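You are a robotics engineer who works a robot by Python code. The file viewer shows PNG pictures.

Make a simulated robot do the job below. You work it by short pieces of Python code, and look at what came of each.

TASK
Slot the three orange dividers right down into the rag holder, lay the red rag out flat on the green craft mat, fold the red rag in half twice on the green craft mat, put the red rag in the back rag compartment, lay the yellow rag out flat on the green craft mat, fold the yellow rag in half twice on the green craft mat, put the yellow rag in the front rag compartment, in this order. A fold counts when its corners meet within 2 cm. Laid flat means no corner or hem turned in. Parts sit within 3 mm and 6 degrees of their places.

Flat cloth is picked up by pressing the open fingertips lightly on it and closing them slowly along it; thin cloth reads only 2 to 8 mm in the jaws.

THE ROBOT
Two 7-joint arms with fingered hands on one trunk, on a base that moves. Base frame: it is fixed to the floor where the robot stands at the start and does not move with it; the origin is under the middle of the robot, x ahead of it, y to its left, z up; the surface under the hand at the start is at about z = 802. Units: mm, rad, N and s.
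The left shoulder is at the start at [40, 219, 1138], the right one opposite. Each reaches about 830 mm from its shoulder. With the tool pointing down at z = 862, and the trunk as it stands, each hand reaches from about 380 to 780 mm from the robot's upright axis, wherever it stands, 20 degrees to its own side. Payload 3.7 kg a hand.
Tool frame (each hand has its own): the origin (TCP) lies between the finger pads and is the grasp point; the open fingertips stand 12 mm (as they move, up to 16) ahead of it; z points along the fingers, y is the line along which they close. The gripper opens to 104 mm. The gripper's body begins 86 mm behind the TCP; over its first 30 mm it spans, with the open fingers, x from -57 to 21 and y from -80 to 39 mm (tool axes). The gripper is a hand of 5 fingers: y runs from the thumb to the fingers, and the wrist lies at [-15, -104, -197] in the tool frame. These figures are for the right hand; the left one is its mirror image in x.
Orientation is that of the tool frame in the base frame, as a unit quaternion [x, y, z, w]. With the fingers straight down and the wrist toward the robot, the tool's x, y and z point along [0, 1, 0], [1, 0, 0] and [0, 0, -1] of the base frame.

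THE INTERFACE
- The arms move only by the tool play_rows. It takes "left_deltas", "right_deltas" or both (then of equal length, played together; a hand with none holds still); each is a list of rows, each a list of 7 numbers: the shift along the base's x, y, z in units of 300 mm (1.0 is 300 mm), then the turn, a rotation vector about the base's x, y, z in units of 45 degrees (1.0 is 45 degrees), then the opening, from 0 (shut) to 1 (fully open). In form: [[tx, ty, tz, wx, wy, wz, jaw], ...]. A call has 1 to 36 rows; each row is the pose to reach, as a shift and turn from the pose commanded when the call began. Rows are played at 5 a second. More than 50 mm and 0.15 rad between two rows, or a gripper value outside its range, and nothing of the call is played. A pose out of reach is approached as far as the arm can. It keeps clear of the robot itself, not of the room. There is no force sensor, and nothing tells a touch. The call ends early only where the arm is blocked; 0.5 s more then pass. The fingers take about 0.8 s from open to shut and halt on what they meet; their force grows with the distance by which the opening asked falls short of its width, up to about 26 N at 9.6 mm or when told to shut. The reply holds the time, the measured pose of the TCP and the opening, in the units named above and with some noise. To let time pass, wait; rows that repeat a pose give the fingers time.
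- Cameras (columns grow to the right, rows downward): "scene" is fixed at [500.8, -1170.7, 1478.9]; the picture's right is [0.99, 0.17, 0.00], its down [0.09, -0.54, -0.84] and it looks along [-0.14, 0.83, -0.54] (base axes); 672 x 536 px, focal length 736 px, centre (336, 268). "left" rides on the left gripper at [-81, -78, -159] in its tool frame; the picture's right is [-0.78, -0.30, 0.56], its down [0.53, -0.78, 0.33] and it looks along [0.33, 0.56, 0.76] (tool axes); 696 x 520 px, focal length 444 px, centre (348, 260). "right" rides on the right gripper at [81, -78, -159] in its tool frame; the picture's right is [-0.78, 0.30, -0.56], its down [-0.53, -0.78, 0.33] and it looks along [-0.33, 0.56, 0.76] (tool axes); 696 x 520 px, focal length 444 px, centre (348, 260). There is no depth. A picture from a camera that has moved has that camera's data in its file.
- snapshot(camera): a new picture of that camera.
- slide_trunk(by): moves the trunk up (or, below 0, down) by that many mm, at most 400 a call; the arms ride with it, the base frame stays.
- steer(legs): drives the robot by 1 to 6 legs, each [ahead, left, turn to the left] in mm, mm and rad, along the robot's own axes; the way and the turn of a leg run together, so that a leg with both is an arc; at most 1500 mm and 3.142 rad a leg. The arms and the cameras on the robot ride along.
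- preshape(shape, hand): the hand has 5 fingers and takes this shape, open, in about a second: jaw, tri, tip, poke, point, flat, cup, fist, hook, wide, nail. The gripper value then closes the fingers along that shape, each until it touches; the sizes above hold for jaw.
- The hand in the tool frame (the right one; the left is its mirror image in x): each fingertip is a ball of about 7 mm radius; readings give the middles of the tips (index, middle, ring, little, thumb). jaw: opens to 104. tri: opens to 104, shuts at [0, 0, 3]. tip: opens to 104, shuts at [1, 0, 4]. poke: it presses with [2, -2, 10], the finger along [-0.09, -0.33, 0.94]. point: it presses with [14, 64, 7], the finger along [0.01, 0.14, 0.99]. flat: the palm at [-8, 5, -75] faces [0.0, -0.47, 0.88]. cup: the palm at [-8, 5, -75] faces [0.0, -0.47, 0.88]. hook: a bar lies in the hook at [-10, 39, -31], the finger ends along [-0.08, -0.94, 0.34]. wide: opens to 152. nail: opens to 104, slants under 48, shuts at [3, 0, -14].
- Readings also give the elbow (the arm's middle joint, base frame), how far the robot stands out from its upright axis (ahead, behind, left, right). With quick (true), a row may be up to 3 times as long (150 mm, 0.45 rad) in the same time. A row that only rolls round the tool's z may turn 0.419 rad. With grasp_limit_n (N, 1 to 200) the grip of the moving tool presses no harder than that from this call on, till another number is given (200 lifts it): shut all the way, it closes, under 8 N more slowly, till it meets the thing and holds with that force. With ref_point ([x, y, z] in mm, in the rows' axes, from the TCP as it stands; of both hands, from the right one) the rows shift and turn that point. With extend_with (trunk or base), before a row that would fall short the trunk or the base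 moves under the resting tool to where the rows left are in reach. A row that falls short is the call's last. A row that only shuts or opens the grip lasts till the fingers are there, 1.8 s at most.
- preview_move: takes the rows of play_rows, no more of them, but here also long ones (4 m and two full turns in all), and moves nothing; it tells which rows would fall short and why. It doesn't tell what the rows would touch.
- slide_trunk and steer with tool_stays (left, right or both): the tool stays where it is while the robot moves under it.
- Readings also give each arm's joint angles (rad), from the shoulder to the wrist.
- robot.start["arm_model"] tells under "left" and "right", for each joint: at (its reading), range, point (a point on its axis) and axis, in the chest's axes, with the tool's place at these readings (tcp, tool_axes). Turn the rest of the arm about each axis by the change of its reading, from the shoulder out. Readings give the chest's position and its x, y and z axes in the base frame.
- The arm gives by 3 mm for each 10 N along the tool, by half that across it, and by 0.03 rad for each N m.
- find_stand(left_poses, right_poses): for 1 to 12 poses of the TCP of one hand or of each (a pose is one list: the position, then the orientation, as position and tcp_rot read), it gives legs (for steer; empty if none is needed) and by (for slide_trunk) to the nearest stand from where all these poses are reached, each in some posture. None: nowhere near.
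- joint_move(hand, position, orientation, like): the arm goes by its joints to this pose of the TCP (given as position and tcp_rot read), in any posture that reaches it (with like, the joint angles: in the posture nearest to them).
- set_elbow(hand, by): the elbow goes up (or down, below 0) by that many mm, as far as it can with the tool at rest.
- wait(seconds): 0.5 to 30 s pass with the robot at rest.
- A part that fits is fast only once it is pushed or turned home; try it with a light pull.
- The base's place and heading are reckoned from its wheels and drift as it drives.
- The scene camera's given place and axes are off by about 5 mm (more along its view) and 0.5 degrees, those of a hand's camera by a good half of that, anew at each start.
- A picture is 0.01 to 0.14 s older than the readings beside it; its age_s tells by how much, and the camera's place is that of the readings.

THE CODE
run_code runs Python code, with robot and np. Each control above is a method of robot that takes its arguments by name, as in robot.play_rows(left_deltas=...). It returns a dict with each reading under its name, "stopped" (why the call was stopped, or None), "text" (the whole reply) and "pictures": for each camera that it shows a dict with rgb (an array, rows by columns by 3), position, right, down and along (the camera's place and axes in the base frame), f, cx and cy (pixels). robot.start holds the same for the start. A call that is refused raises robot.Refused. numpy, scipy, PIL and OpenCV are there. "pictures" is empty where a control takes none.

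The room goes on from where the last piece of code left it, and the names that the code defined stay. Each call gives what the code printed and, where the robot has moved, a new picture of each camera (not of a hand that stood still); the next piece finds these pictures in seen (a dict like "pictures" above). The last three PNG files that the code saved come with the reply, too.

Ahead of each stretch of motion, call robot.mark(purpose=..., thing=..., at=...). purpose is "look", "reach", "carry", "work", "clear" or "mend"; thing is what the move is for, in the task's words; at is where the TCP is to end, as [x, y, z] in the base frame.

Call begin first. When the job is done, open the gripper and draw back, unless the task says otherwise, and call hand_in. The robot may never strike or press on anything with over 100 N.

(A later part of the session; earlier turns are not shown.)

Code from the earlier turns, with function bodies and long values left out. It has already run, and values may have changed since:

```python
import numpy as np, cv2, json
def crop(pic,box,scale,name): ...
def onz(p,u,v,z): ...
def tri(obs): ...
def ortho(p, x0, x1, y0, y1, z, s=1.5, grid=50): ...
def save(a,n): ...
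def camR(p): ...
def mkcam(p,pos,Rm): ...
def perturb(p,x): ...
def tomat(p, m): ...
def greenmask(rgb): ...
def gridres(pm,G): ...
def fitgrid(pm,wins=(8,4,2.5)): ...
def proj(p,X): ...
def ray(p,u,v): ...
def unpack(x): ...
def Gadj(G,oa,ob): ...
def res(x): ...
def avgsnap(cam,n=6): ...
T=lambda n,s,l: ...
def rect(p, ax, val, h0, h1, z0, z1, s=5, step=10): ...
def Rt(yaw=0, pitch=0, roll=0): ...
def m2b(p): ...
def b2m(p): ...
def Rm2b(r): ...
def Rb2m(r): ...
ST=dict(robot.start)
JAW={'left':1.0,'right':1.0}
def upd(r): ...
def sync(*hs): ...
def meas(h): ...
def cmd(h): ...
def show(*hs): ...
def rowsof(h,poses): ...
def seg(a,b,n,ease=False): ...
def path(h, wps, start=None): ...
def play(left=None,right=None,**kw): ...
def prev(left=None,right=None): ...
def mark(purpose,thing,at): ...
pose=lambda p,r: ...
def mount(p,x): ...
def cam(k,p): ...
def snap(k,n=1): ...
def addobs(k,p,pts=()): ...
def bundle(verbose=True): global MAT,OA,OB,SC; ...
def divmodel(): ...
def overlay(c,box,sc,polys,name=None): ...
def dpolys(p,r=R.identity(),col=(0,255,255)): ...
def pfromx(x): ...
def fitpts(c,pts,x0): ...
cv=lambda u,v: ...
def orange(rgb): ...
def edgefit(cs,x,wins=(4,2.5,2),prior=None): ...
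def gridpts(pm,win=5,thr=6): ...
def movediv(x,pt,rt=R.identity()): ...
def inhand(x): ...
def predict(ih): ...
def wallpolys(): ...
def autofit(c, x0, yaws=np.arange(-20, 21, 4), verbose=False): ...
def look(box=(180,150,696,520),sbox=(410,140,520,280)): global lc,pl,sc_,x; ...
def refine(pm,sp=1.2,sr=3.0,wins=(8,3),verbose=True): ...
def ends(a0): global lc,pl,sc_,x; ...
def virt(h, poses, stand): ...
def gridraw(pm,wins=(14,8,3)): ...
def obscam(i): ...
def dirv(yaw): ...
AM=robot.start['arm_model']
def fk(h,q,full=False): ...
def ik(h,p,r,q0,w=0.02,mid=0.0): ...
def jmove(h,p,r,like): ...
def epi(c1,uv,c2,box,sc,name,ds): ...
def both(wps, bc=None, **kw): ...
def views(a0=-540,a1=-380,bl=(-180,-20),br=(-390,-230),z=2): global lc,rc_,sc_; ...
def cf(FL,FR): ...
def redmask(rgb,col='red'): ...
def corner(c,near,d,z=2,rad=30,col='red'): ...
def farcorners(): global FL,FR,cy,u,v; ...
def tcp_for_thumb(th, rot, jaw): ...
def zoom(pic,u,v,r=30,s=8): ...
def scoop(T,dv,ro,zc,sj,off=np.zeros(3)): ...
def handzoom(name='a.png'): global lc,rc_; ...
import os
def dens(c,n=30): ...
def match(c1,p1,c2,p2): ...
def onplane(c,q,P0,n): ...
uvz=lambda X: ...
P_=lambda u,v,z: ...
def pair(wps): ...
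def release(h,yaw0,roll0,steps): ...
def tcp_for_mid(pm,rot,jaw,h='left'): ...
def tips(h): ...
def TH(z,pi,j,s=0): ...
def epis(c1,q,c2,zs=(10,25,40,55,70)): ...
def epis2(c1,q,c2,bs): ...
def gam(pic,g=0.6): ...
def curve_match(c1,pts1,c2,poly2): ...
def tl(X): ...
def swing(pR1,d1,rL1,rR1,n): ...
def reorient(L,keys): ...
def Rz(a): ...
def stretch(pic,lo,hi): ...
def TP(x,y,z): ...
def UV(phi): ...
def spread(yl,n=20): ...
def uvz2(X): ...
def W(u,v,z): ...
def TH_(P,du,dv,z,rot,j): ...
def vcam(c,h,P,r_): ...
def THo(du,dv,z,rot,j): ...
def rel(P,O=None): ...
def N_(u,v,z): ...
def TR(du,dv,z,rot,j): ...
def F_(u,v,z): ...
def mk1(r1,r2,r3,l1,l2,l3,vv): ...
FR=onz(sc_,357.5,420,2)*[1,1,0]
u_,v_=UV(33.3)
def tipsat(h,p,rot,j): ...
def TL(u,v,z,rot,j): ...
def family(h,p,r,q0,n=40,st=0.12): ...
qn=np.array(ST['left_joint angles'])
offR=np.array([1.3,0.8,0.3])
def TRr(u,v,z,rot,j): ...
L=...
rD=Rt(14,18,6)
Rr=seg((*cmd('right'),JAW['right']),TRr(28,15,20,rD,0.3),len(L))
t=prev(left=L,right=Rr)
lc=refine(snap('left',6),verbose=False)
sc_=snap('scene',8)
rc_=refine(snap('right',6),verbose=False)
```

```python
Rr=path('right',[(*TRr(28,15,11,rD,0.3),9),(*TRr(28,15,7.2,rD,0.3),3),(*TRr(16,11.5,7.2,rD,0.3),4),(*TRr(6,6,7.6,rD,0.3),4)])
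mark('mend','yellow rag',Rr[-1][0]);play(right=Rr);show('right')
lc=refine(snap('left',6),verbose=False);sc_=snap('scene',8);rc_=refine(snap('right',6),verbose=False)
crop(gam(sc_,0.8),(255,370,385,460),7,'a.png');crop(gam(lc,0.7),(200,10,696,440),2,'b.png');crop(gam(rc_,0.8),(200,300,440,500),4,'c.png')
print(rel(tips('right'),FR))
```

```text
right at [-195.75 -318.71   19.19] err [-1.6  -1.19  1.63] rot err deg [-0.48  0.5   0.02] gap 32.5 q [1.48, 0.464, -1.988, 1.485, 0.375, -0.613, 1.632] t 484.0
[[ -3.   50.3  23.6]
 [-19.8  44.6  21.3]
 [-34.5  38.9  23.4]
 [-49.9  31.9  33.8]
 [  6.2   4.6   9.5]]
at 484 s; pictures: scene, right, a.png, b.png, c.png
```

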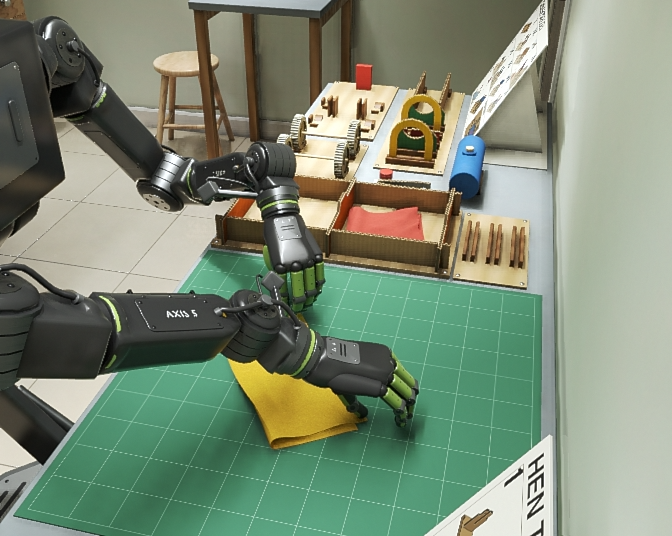

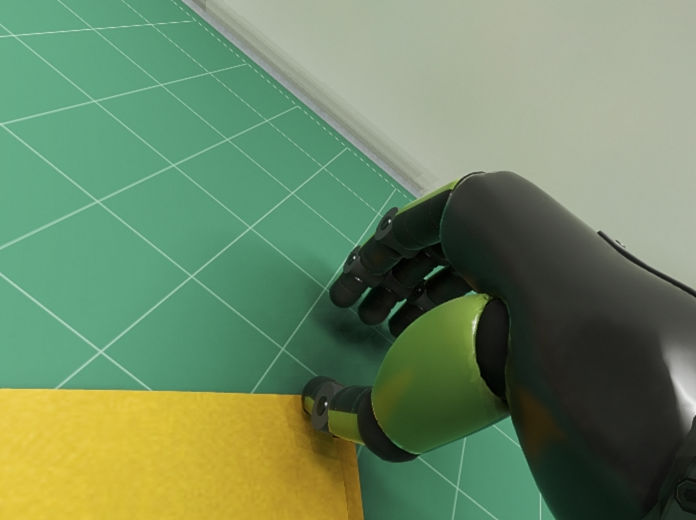

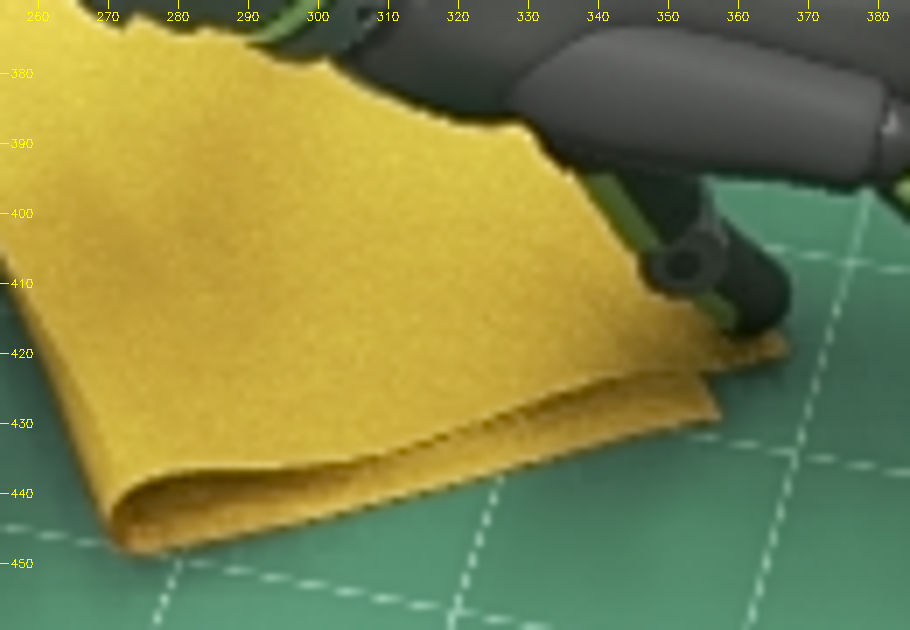

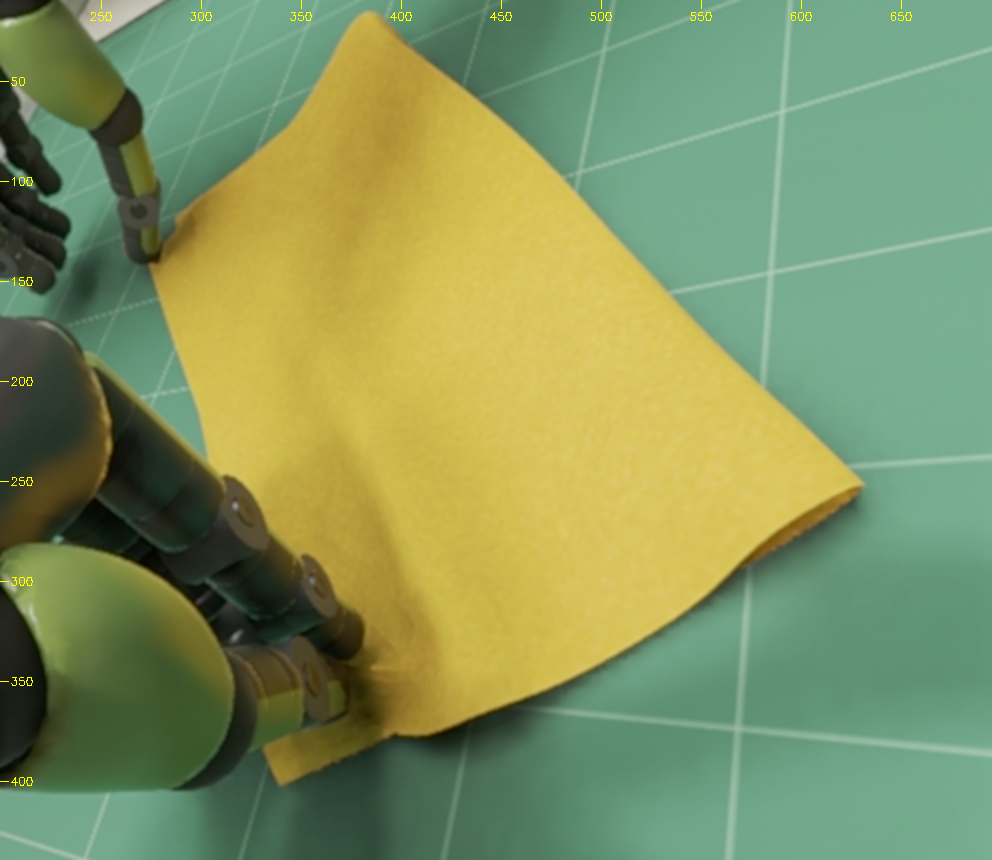

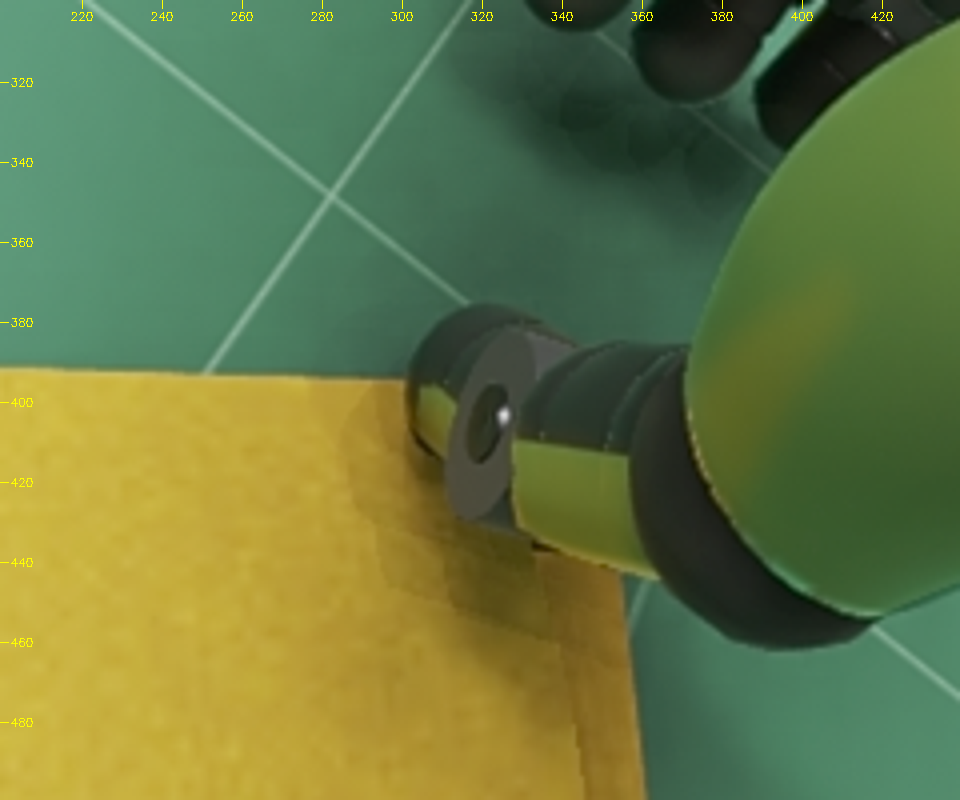

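```python
sc_=snap('scene',16)
print('TR',rel(onz(sc_,367.7,420,2),FR),'BR',rel(onz(sc_,357.6,429.5,1.5),FR),rel(tri([(sc_,357.6,429.5),(lc,287,117)])[0],FR))
print('BL',rel(onz(lc,339,402,1.5),FR),'foldL',rel(onz(lc,631,252,8),FR),'foldR',rel(onz(sc_,270,444,6),FR))
print('bottom right hem',rel([onz(sc_,*q,1.5) for q in ((274,448.5),(300,443),(330,436))],FR).tolist(), rel([onz(rc_,*q,1.5) for q in ((355,443),(358,470),(364,515))],FR).tolist())
H=curve_match(rc_,[(334,440),(339,460),(343,485),(348,515)],sc_,[(367,420.5),(360,422),(350,422.5),(340,424),(330,427),(320,431),(308,434.5),(295,436.5),(280,437)]);print('top right hem',rel(H,FR))
print('top far hem',rel([onz(rc_,*q,3.5) for q in ((300,395),(250,393),(150,390),(60,389),(3,388))],FR).tolist())
print('top left hem',rel([onz(lc,*q,7) for q in ((375,362),(395,376),(410,377),(440,368),(480,352),(520,331),(560,303),(590,275))],FR).tolist())
save(zoom(gam(sc_,0.7),345,420,30,14),'a.png');os.remove('t.png');crop(gam(lc,0.7),(290,290,470,420),5.5,'b.png')
```

```text
TR [-4.3 12.3  2. ] BR [-15.1  -5.7   1.5] [-15.4  -5.9   1.8]
BL [248.3  -1.7   1.5] foldL [ 255.  -131.1    8. ] foldR [  -6.3 -117.2    6. ]
bottom right hem [[-10.8, -113.6, 1.5], [-12.8, -80.9, 1.5], [-14.0, -42.2, 1.5]] [[-14.1, -7.2, 1.5], [-13.6, -17.8, 1.5], [-13.3, -33.8, 1.5]]
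(334, 440) [-222.7 -338.     3. ] [353.1 422.3] 0.0
(339, 460) [-229.4 -342.5    4.7] [347.2 422.9] 0.2
(343, 485) [-237.3 -347.3    5.7] [340.3 423.9] 0.2
(348, 515) [-245.5 -353.3    5.7] [332.8 426.2] 0.2
top right hem [[ -2.9  -7.2   3. ]
 [ -3.  -15.3   4.7]
 [ -2.7 -24.5   5.7]
 [ -3.2 -34.7   5.7]]
top far hem [[11.3, 9.8, 3.5], [33.1, 8.0, 3.5], [68.9, 4.7, 3.5], [94.6, 1.7, 3.5], [108.4, 0.3, 3.5]]
top left hem [[242.8, -26.8, 7.0], [253.3, -33.9, 7.0], [256.9, -40.0, 7.0], [259.5, -53.0, 7.0], [261.3, -69.8, 7.0], [261.3, -86.2, 7.0], [258.9, -102.9, 7.0], [254.7, -116.5, 7.0]]
at 484 s; pictures: a.png, b.png
```

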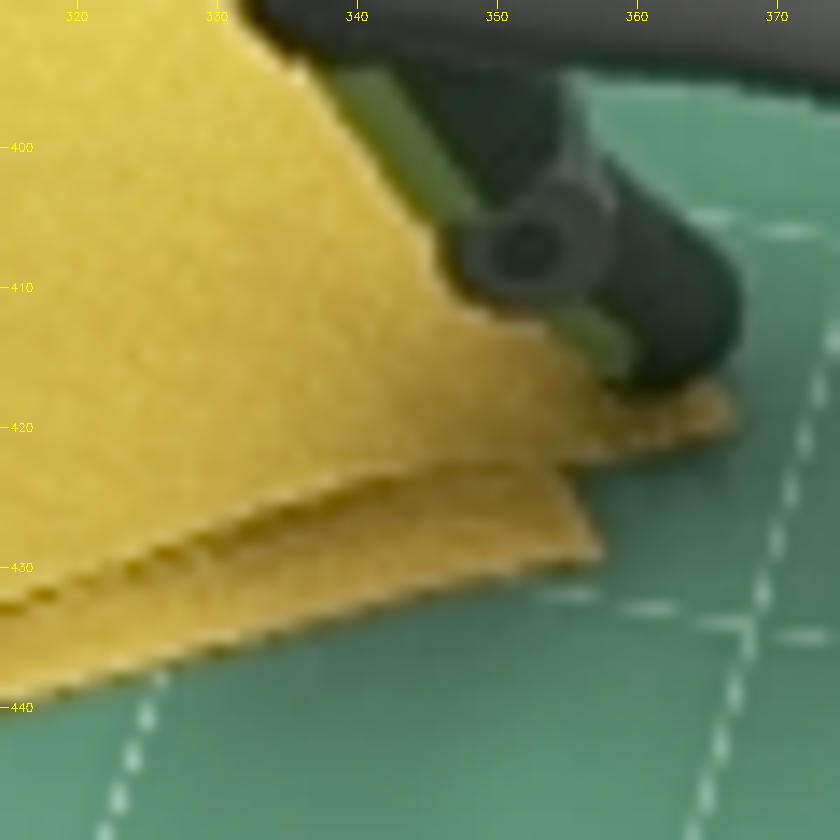

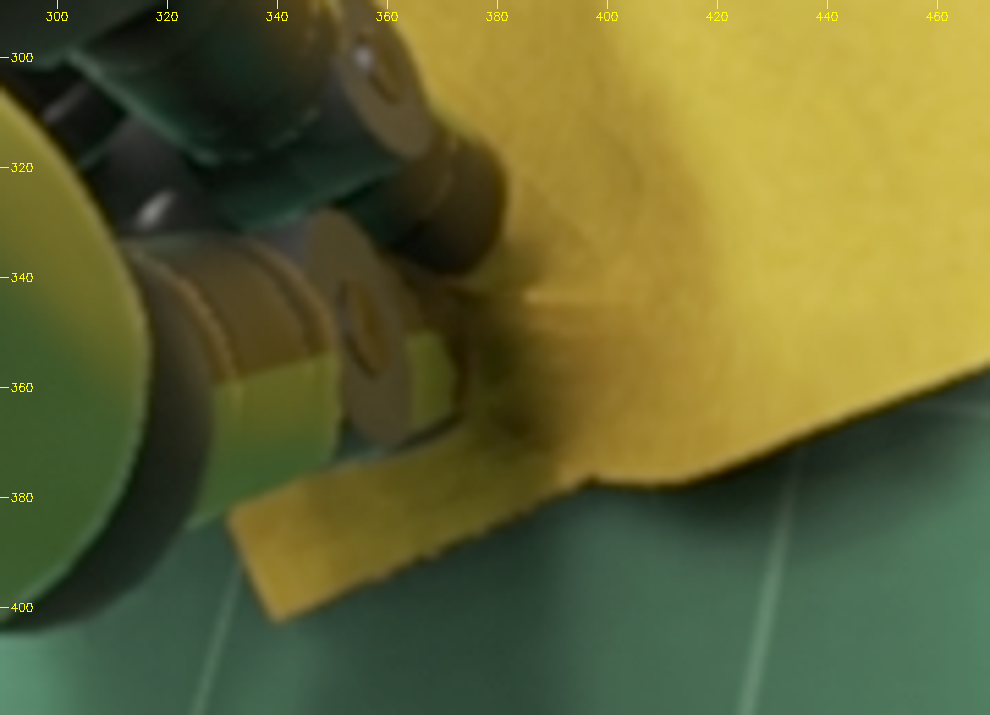

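```python
for u0 in (-3,-6): print(u0,rel([onplane(sc_,q,FR+u0*u_,u_) for q in ((271,441),(275,438),(281,437),(288,436.7),(295,436.5),(308,434.5),(320,431))],FR).tolist())
qr=np.array(ST['right_joint angles'])
def track(h,P,q0,w=0.05):
    out=[];q=np.array(q0,float)
    for p,r_,j in P:
        q,e=ik(h,p,r_,q,w=w);out.append((q.copy(),e,fk(h,q,True)[2][3]))
    return out
for yw in (85,100):
    rE=Rt(yw,22,6)
    P=path('right',[(*TRr(6,2,30,rD,0.3),12),(*TRr(-24,-103,16,rE,0.3),25),(*TRr(9,-95,10.5,rE,0.3),8)])
    print(yw)
    for q,e,el in track('right',P,qr)[::3]: print('  ',q.round(2),round(e,1),el.round())
print(prev(right=P))
```

```text
-3 [[-3.0, -115.0, 7.2], [-3.0, -109.8, 10.5], [-3.0, -102.2, 9.6], [-3.0, -93.3, 7.1], [-3.0, -84.3, 4.4], [-3.0, -67.4, 2.0], [-3.0, -51.6, 2.8]]
-6 [[-6.0, -115.7, 10.4], [-6.0, -110.5, 13.7], [-6.0, -102.9, 12.8], [-6.0, -94.1, 10.3], [-6.0, -85.2, 7.6], [-6.0, -68.3, 5.3], [-6.0, -52.6, 6.0]]
85
   [ 1.49  0.48 -1.98  1.51  0.37 -0.61  1.64] 0.0 [-492. -608.  311.]
   [ 1.56  0.58 -2.07  1.54  0.38 -0.31  1.51] 0.0 [-506. -638.  330.]
   [ 1.63  0.62 -2.23  1.44  0.29  0.2   1.43] 0.0 [-514. -650.  346.]
   [ 1.61  0.6  -2.28  1.23  0.17  0.69  1.35] 0.0 [-510. -644.  340.]
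   [ 1.57  0.55 -2.28  1.08  0.11  0.98  1.26] 0.0 [-501. -630.  330.]
   [ 1.58  0.53 -2.28  1.13  0.11  0.91  1.27] 0.0 [-500. -626.  331.]
100
   [ 1.49  0.48 -1.98  1.51  0.37 -0.61  1.64] 0.0 [-492. -608.  311.]
   [ 1.57  0.57 -2.08  1.53  0.39 -0.3   1.51] 0.0 [-504. -635.  332.]
   [ 1.64  0.59 -2.25  1.41  0.31  0.22  1.44] 0.0 [-508. -641.  349.]
   [ 1.62  0.55 -2.3   1.18  0.2   0.71  1.36] 0.0 [-502. -631.  342.]
   [ 1.54  0.44 -2.3   0.88  0.1   1.19  1.24] 0.0 [-488. -601.  320.]
   [ 1.52  0.39 -2.31  0.81  0.07  1.3   1.19] 0.0 [-482. -586.  313.]
   [ 1.53  0.39 -2.3   0.88  0.08  1.23  1.2 ] 0.0 [-481. -584.  316.]
every row is in reach
right fingertips at the last pose, as now bent (base frame): [[327.0, -487.0, 831.0], [344.0, -485.0, 829.0], [360.0, -484.0, 831.0], [378.0, -484.0, 842.0], [338.0, -530.0, 814.0]]
at 484 s; pictures: scene
```

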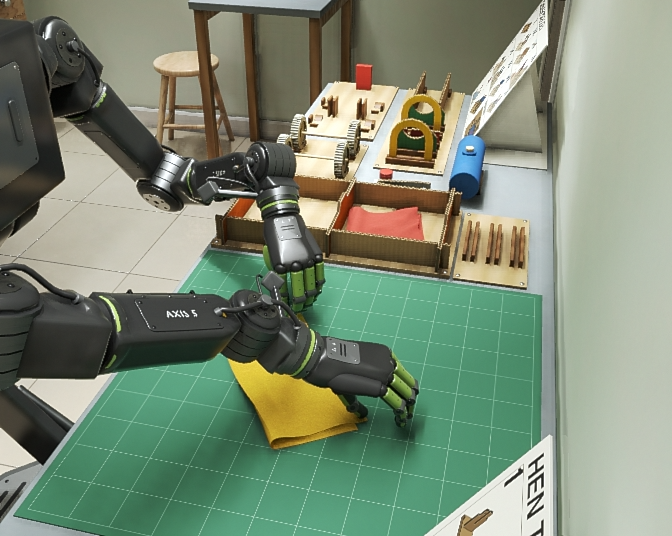

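```python
rE=Rt(92,22,6)
Rr=path('right',[(*TRr(6,5,24,rD,0.3),8),(*TRr(-16,-60,36,Rt(55,20,6),0.3),22),(*TRr(-29,-110,16,rE,0.3),16)])
t=prev(right=Rr);print(len(Rr),t[:100])
if t.startswith('every'):
    mark('mend','yellow rag',Rr[-1][0]);play(right=Rr);show('right')
    lc=refine(snap('left',6),verbose=False);sc_=snap('scene',10);rc_=refine(snap('right',6),verbose=False)
    crop(gam(sc_,0.8),(240,370,385,470),7,'a.png');crop(gam(rc_,0.7),(200,220,460,460),4,'c.png')
    print(rel(tips('right'),FR))
```

```text
14 every row is in reach
right fingertips at the last pose, as now bent (base frame): [[339.0, -526.0, 
right at [-296.14 -395.72   27.29] err [-2.69 -1.22 -0.15] rot err deg [-0.26 -0.28  0.32] gap 31.7 q [1.536, 0.536, -2.208, 0.977, -0.019, 1.143, 1.272] t 488.0
[[  12.4  -94.2   33.4]
 [   3.6  -78.8   31.2]
 [  -5.1  -65.6   33.2]
 [ -15.7  -52.4   43.5]
 [ -29.4 -111.8   15.9]]
at 488 s; pictures: scene, right, a.png, c.png
```

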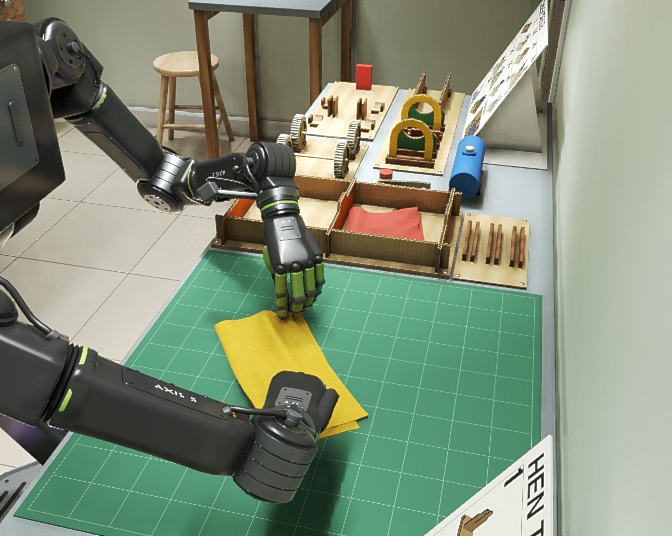

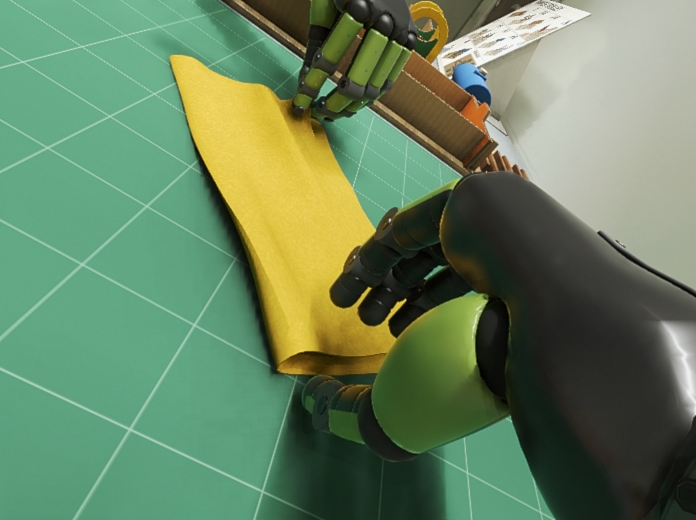

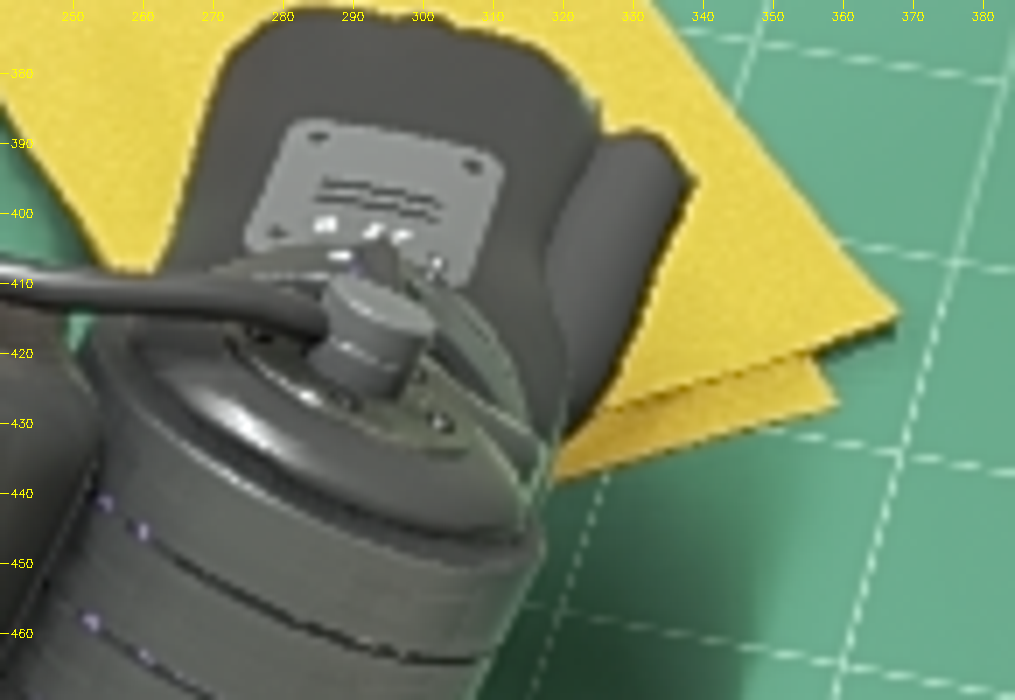

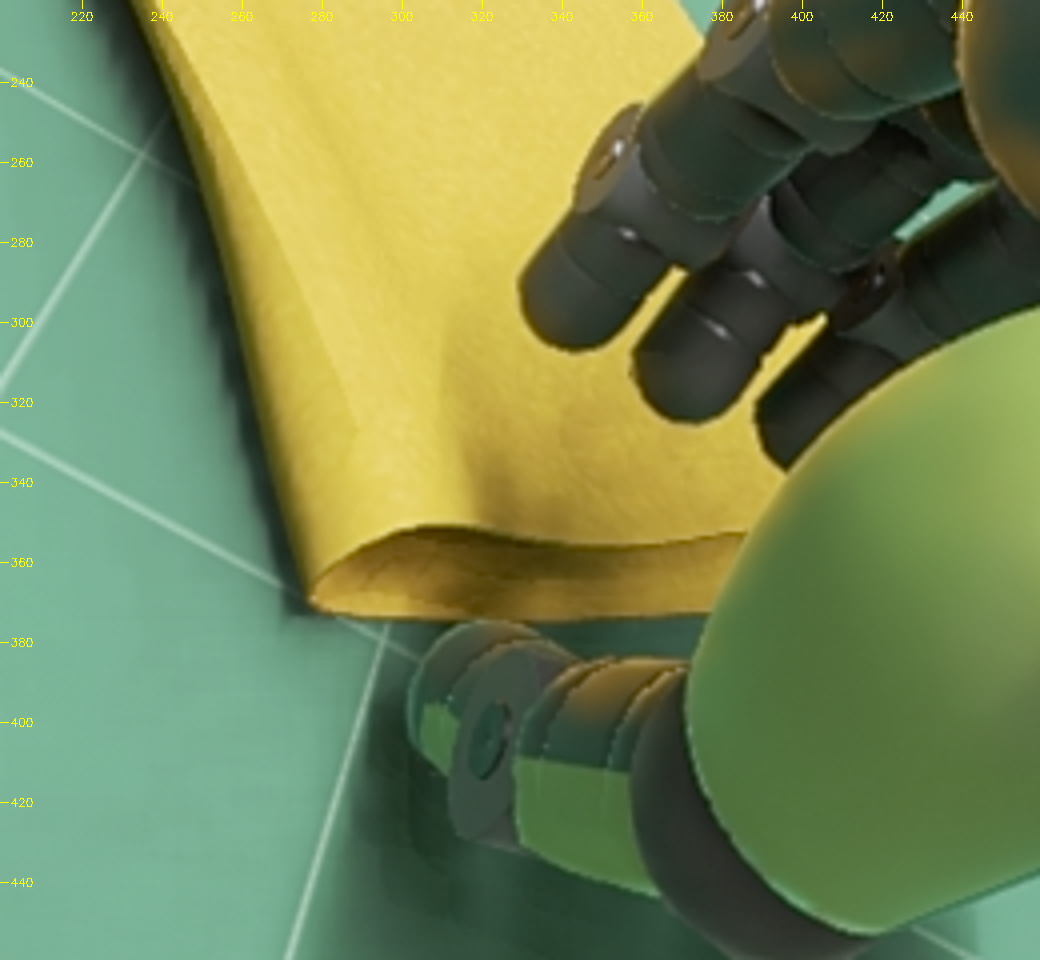

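```python
print('TR',rel(onz(sc_,368.3,414.8,4),FR),'BR',rel(onz(sc_,359.3,427.5,1.5),FR),'BL',rel(onz(lc,339,402,1.5),FR))
print('bottom hem',rel([onz(rc_,*q,1.5) for q in ((285,372),(310,374),(340,374.5),(375,373))],FR).tolist())
for u0 in (-3,-6,-9): print(u0,rel([onplane(rc_,q,FR+u0*u_,u_) for q in ((277,369),(285,360),(295,353.5),(308,350.5),(325,353),(345,356),(380,353))],FR).tolist())
save(np.hstack([zoom(gam(lc,0.7),345,70,70,4),zoom(gam(lc,0.7),350,370,70,4)]),'a.png');os.remove('t.png')
save(np.hstack([zoom(gam(rc_,0.7),305,110,35,10),zoom(gam(sc_,0.7),285,315,25,14)]),'b.png');os.remove('t.png')
```

```text
TR [ 2.2 15.7  4. ] BR [-12.6  -2.4   1.5] BL [248.   -2.3   1.5]
bottom hem [[-10.5, -111.7, 1.5], [-11.9, -98.8, 1.5], [-12.9, -81.5, 1.5], [-12.9, -58.4, 1.5]]
-3 [[-3.0, -108.0, -8.9], [-3.0, -108.0, -1.0], [-3.0, -105.7, 4.5], [-3.0, -100.1, 7.0], [-3.0, -88.8, 4.8], [-3.0, -74.3, 1.9], [-3.0, -52.0, 4.6]]
-6 [[-6.0, -111.7, -3.6], [-6.0, -111.7, 4.1], [-6.0, -109.5, 9.4], [-6.0, -104.1, 11.8], [-6.0, -93.2, 9.7], [-6.0, -79.2, 6.9], [-6.0, -57.6, 9.4]]
-9 [[-9.0, -115.4, 1.7], [-9.0, -115.4, 9.1], [-9.0, -113.3, 14.3], [-9.0, -108.0, 16.6], [-9.0, -97.5, 14.5], [-9.0, -84.0, 11.8], [-9.0, -63.2, 14.3]]
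at 488 s; pictures: a.png, b.png
```

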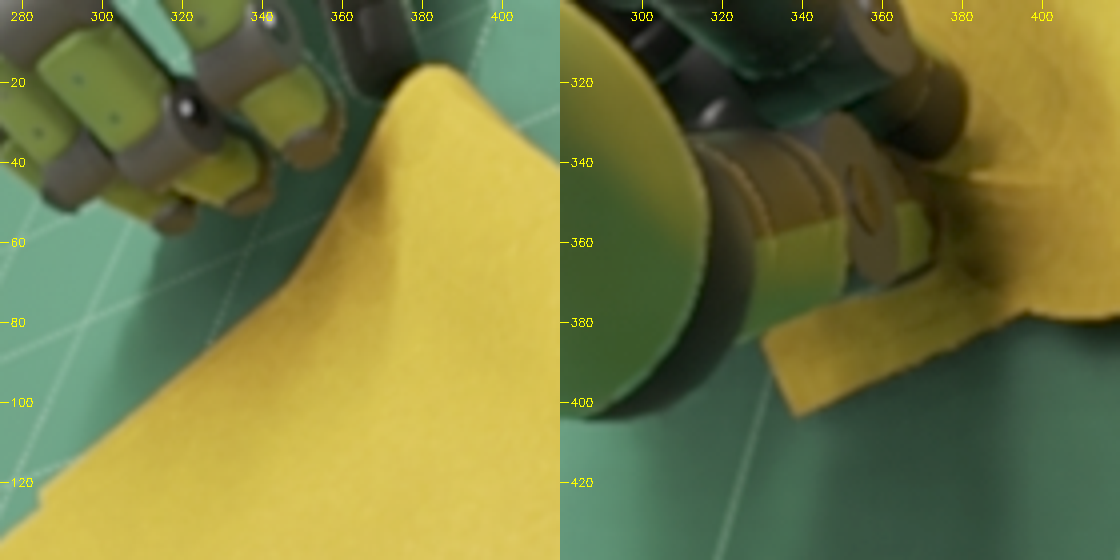

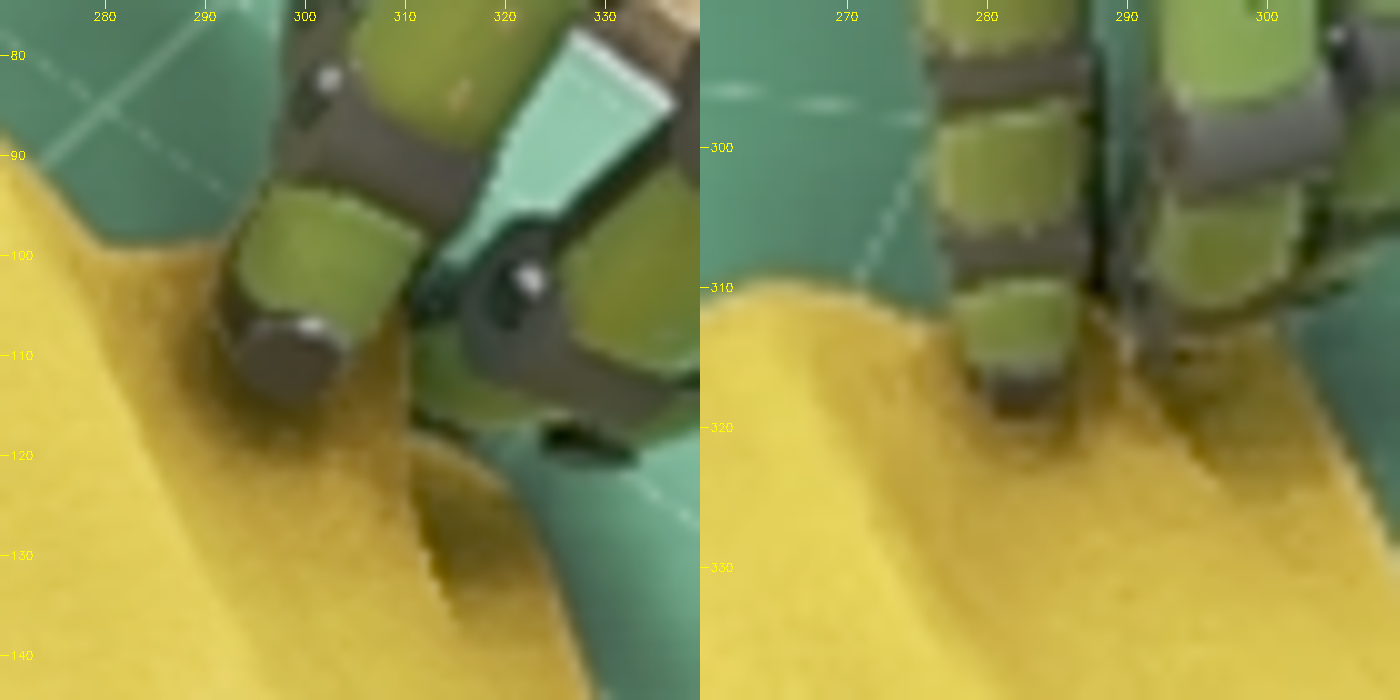

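```python
H=curve_match(lc,[(392,20),(384,16),(377,19),(371,27),(363,43),(354,61),(346,73)],rc_,[(277,369),(285,360),(295,353.5),(308,350.5),(325,353),(345,356),(380,353)]);print(rel(H,FR))
```

```text
(392, 20) [-311.1 -406.7    9.1] [279.8 365.9] 0.0
(384, 16) [-309.  -403.8   16. ] [293.6 354.4] 0.0
(377, 19) [-304.8 -400.4   17.9] [306.2 350.9] 0.0
(371, 27) [-299.5 -396.3   16.4] [316.8 351.8] 0.0
(363, 43) [-291.  -388.6   11.7] [330.5 353.8] 0.0
(354, 61) [-281.2 -379.6    6.2] [344.3 355.9] 0.0
(346, 73) [-273.7 -372.4    3.7] [355.9 355.1] 0.0
[[ -11.8 -118.8    9.1]
 [ -10.5 -115.5   16. ]
 [ -10.  -110.1   17.9]
 [  -9.5 -103.4   16.4]
 [  -7.7  -92.1   11.7]
 [  -5.6  -79.     6.2]
 [  -3.7  -68.7    3.7]]
at 488 s; pictures: none, as the robot has not moved
```

```python
offR=np.array([2.6,1.3,0.2])
Rr=path('right',[(*TRr(-22,-108.5,10.4,rE,0.3),5),(*TRr(-6,-107,10.4,rE,0.3),5),(*TRr(5,-101,10.4,rE,0.3),4)])
play(right=Rr);show('right')
lc=refine(snap('left',6),verbose=False);sc_=snap('scene',10);rc_=refine(snap('right',6),verbose=False)
crop(gam(lc,0.7),(240,0,460,150),4.5,'a.png');crop(gam(rc_,0.7),(220,260,460,470),4,'c.png')
print(rel(tips('right'),FR))
```

```text
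right at [-304.03 -360.9    21.09] err [-0.74 -0.27 -0.65] rot err deg [-0.26 -0.28  0.32] gap 31.7 q [1.536, 0.51, -2.196, 1.061, -0.023, 1.04, 1.295] t 490.6
[[ 45.9 -81.7  27.2]
 [ 37.1 -66.3  25. ]
 [ 28.3 -53.1  27. ]
 [ 17.7 -39.9  37.3]
 [  4.1 -99.3   9.7]]
at 491 s; pictures: scene, right, a.png, c.png
```

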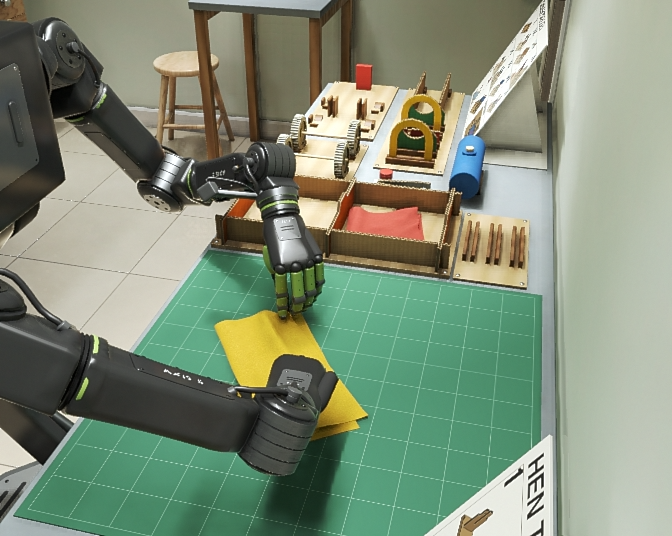

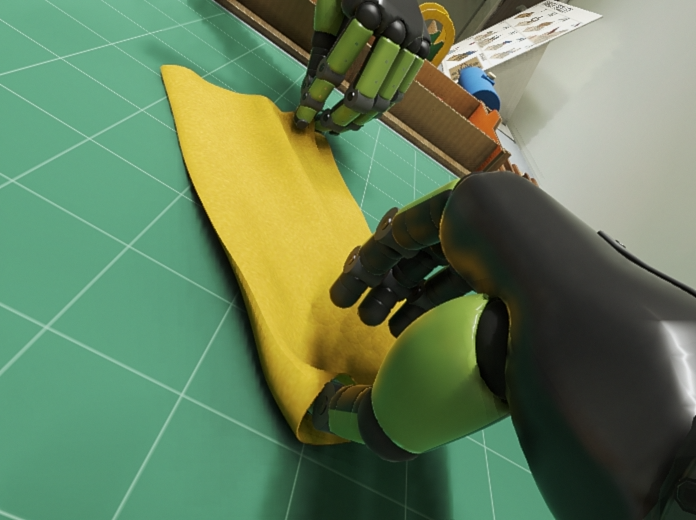

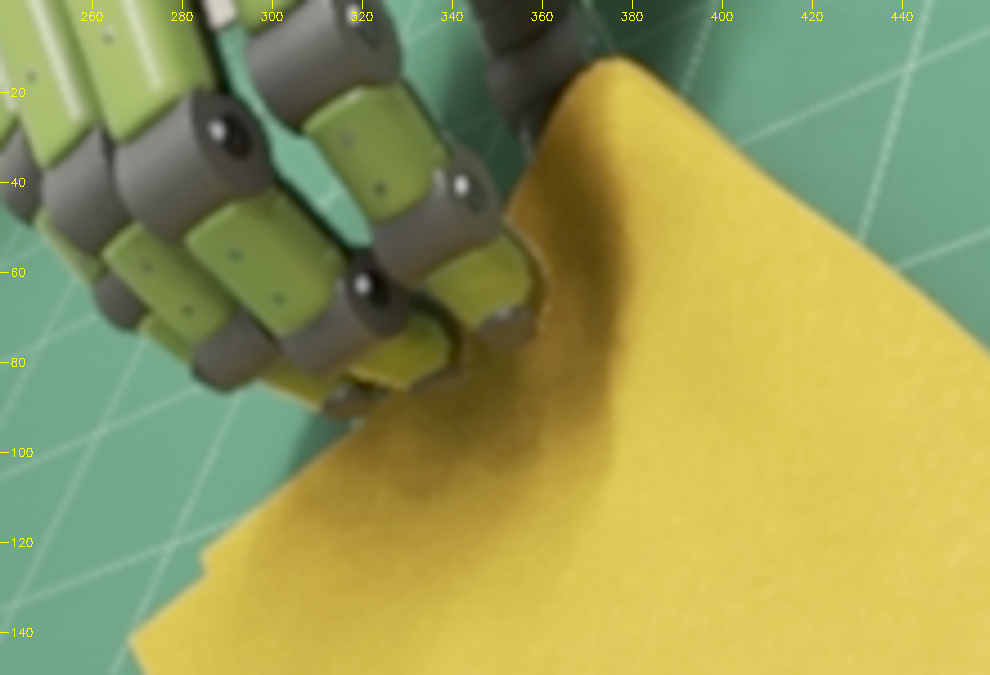

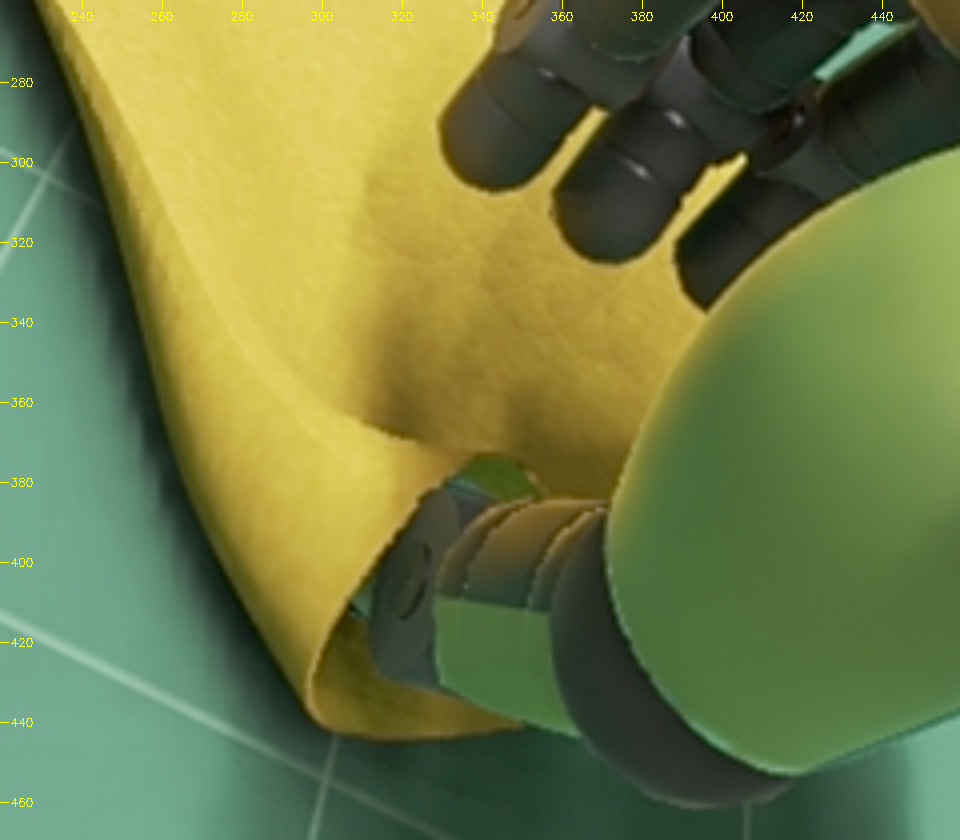

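```python
offR=np.array([1.5,0.6,0.8])
Rr=path('right',[(*TRr(9,-80,11,rE,0.3),6),(*TRr(12,-52,11.5,rE,0.28),6)])
Rr+=[TRr(12,-51,z,Rt(92,p,6),j) for z,p,j in ((13,22,0.22),(15,21,0.16),(17,20,0.1),(18,19,0.04))]
Rr+=[(Rr[-1][0],Rr[-1][1],0)]*2
play(right=Rr,grasp_limit_n=9);show('right')
lc=refine(snap('left',6),verbose=False);sc_=snap('scene',10);rc_=refine(snap('right',6),verbose=False)
crop(gam(lc,0.7),(240,0,460,170),4.5,'a.png');crop(gam(rc_,0.7),(200,240,460,500),3.6,'c.png')
print(rel(tips('right'),FR))
```

```text
right at [-267.37 -342.75   23.19] err [-1.35 -2.49 -1.24] rot err deg [-0.18 -0.01  0.42] gap 0.0 q [1.504, 0.351, -2.189, 0.805, -0.035, 1.138, 1.363] t 495.3
[[ 25.  -50.3  20.8]
 [ 16.7 -36.1  19.6]
 [  4.8 -23.2  20.9]
 [ -5.7  -9.9  31.5]
 [ 13.3 -48.3  17.8]]
at 495 s; pictures: scene, right, a.png, c.png
```

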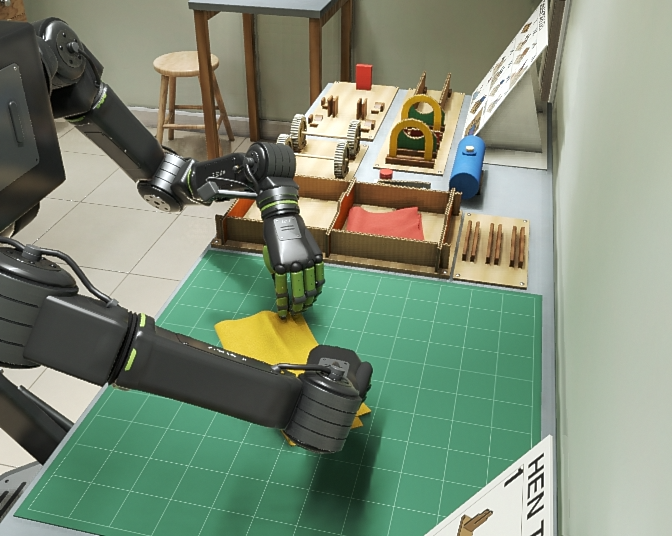

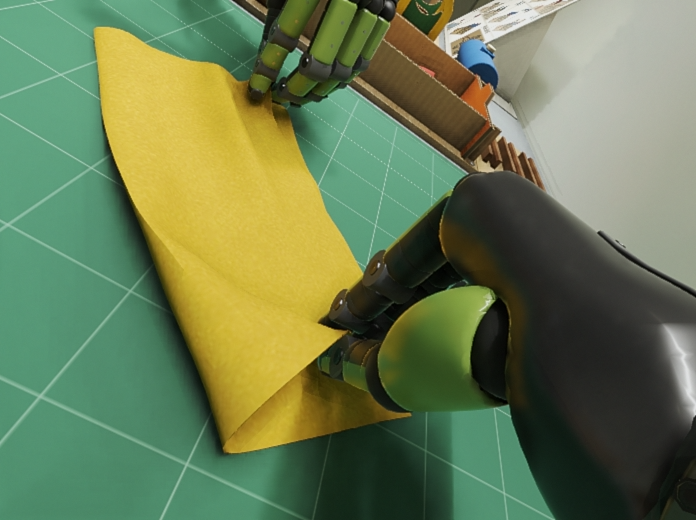

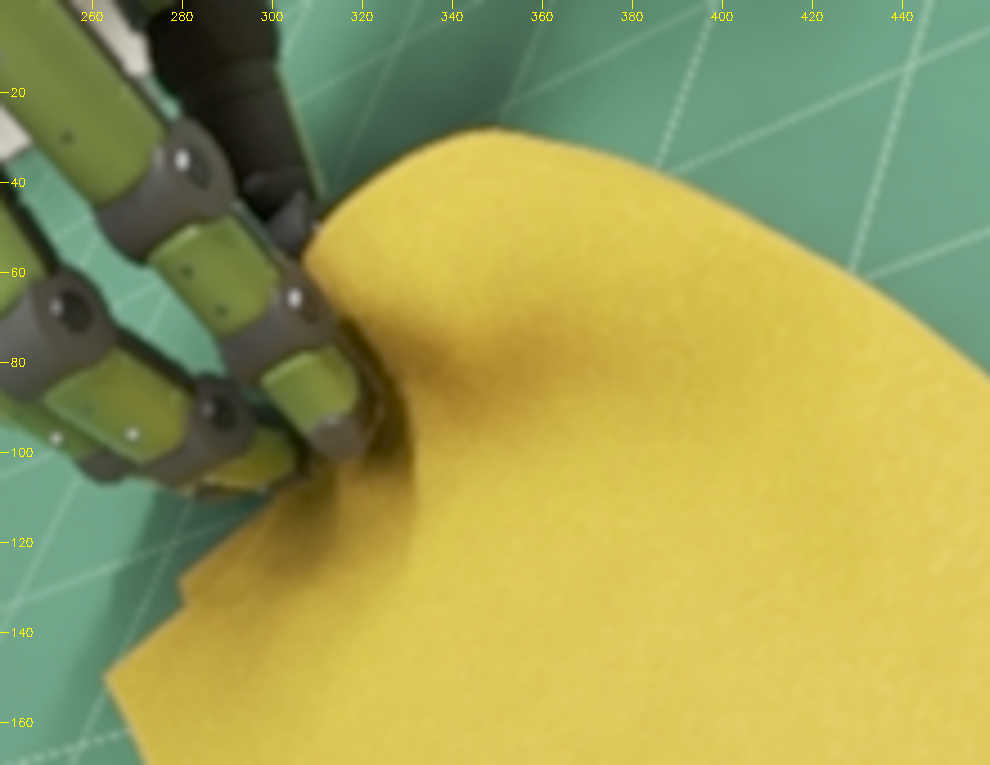

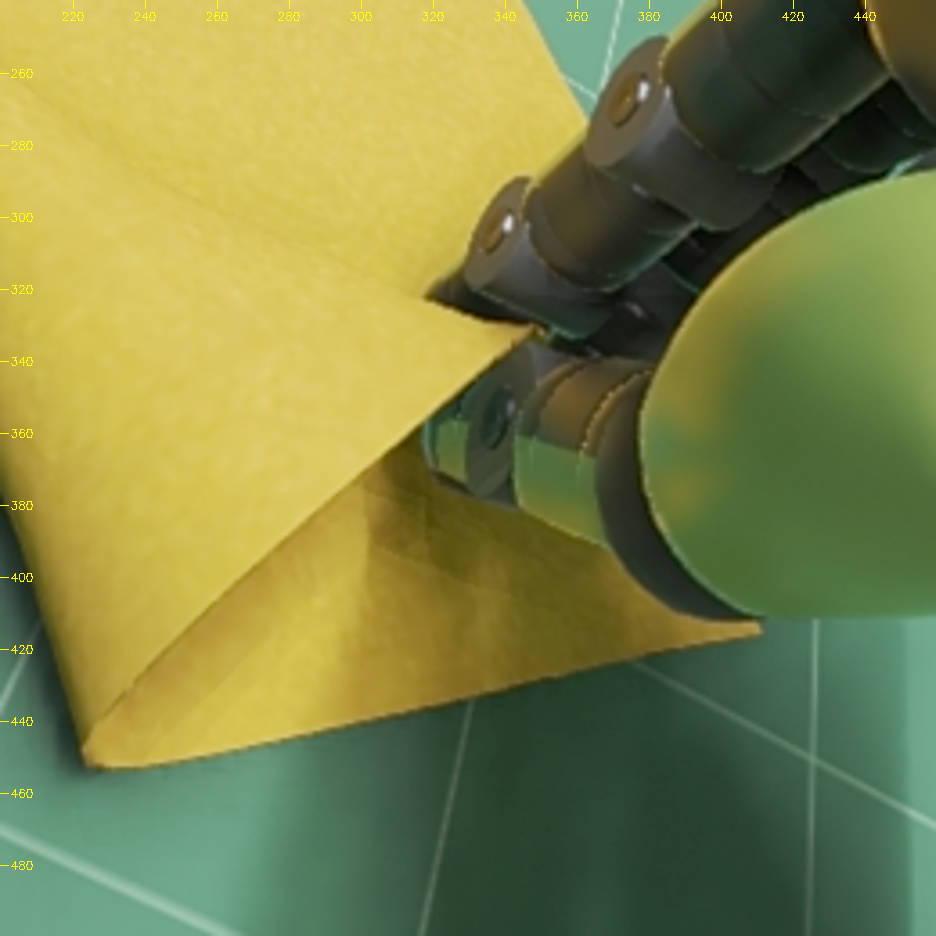

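```python
sc_=snap('scene',16)
save(zoom(gam(sc_,0.7),360,415,22,18),'a.png');os.remove('t.png')
X=tri([(sc_,371.5,410.5),(lc,263,150)]);print('TR',rel(X[0],FR),X[1])
X=tri([(sc_,363,425),(lc,279,128),(rc_,411.5,415)]);print('BR',rel(X[0],FR),X[1],rel(onz(rc_,411.5,415,1.5),FR))
print('bottom hem',rel([onz(rc_,*q,1.5) for q in ((226,453),(250,452),(300,440),(350,428))],FR).tolist())
print('fold',rel([onz(rc_,*q,7) for q in ((223,448),(200,375),(165,290),(130,205),(105,130),(94,35))],FR).tolist())
print('BL',rel(onz(lc,339,402,1.5),FR)); crop(gam(lc,0.7),(290,220,696,430),2.5,'b.png')
print(rel(tips('left'),FR))
```

```text
TR [ 8.3 22.2  3.6] [0.4, 0.4]
BR [-9.3  3.8  1.1] [0.3, 0.2, 0.3] [-9.1  3.4  1.5]
bottom hem [[-12.6, -92.9, 1.5], [-13.6, -83.9, 1.5], [-12.3, -62.1, 1.5], [-10.7, -36.0, 1.5]]
fold [[-12.4, -96.2, 7.0], [14.9, -100.3, 7.0], [52.5, -109.3, 7.0], [97.8, -120.0, 7.0], [147.2, -129.0, 7.0], [236.5, -133.0, 7.0]]
BL [248.2  -2.1   1.5]
[[231.6 -33.8  15.9]
 [235.7 -16.3  17. ]
 [236.5  -0.   18.9]
 [236.6  15.   32.4]
 [241.  -26.1  14.9]]
at 495 s; pictures: a.png, b.png
```

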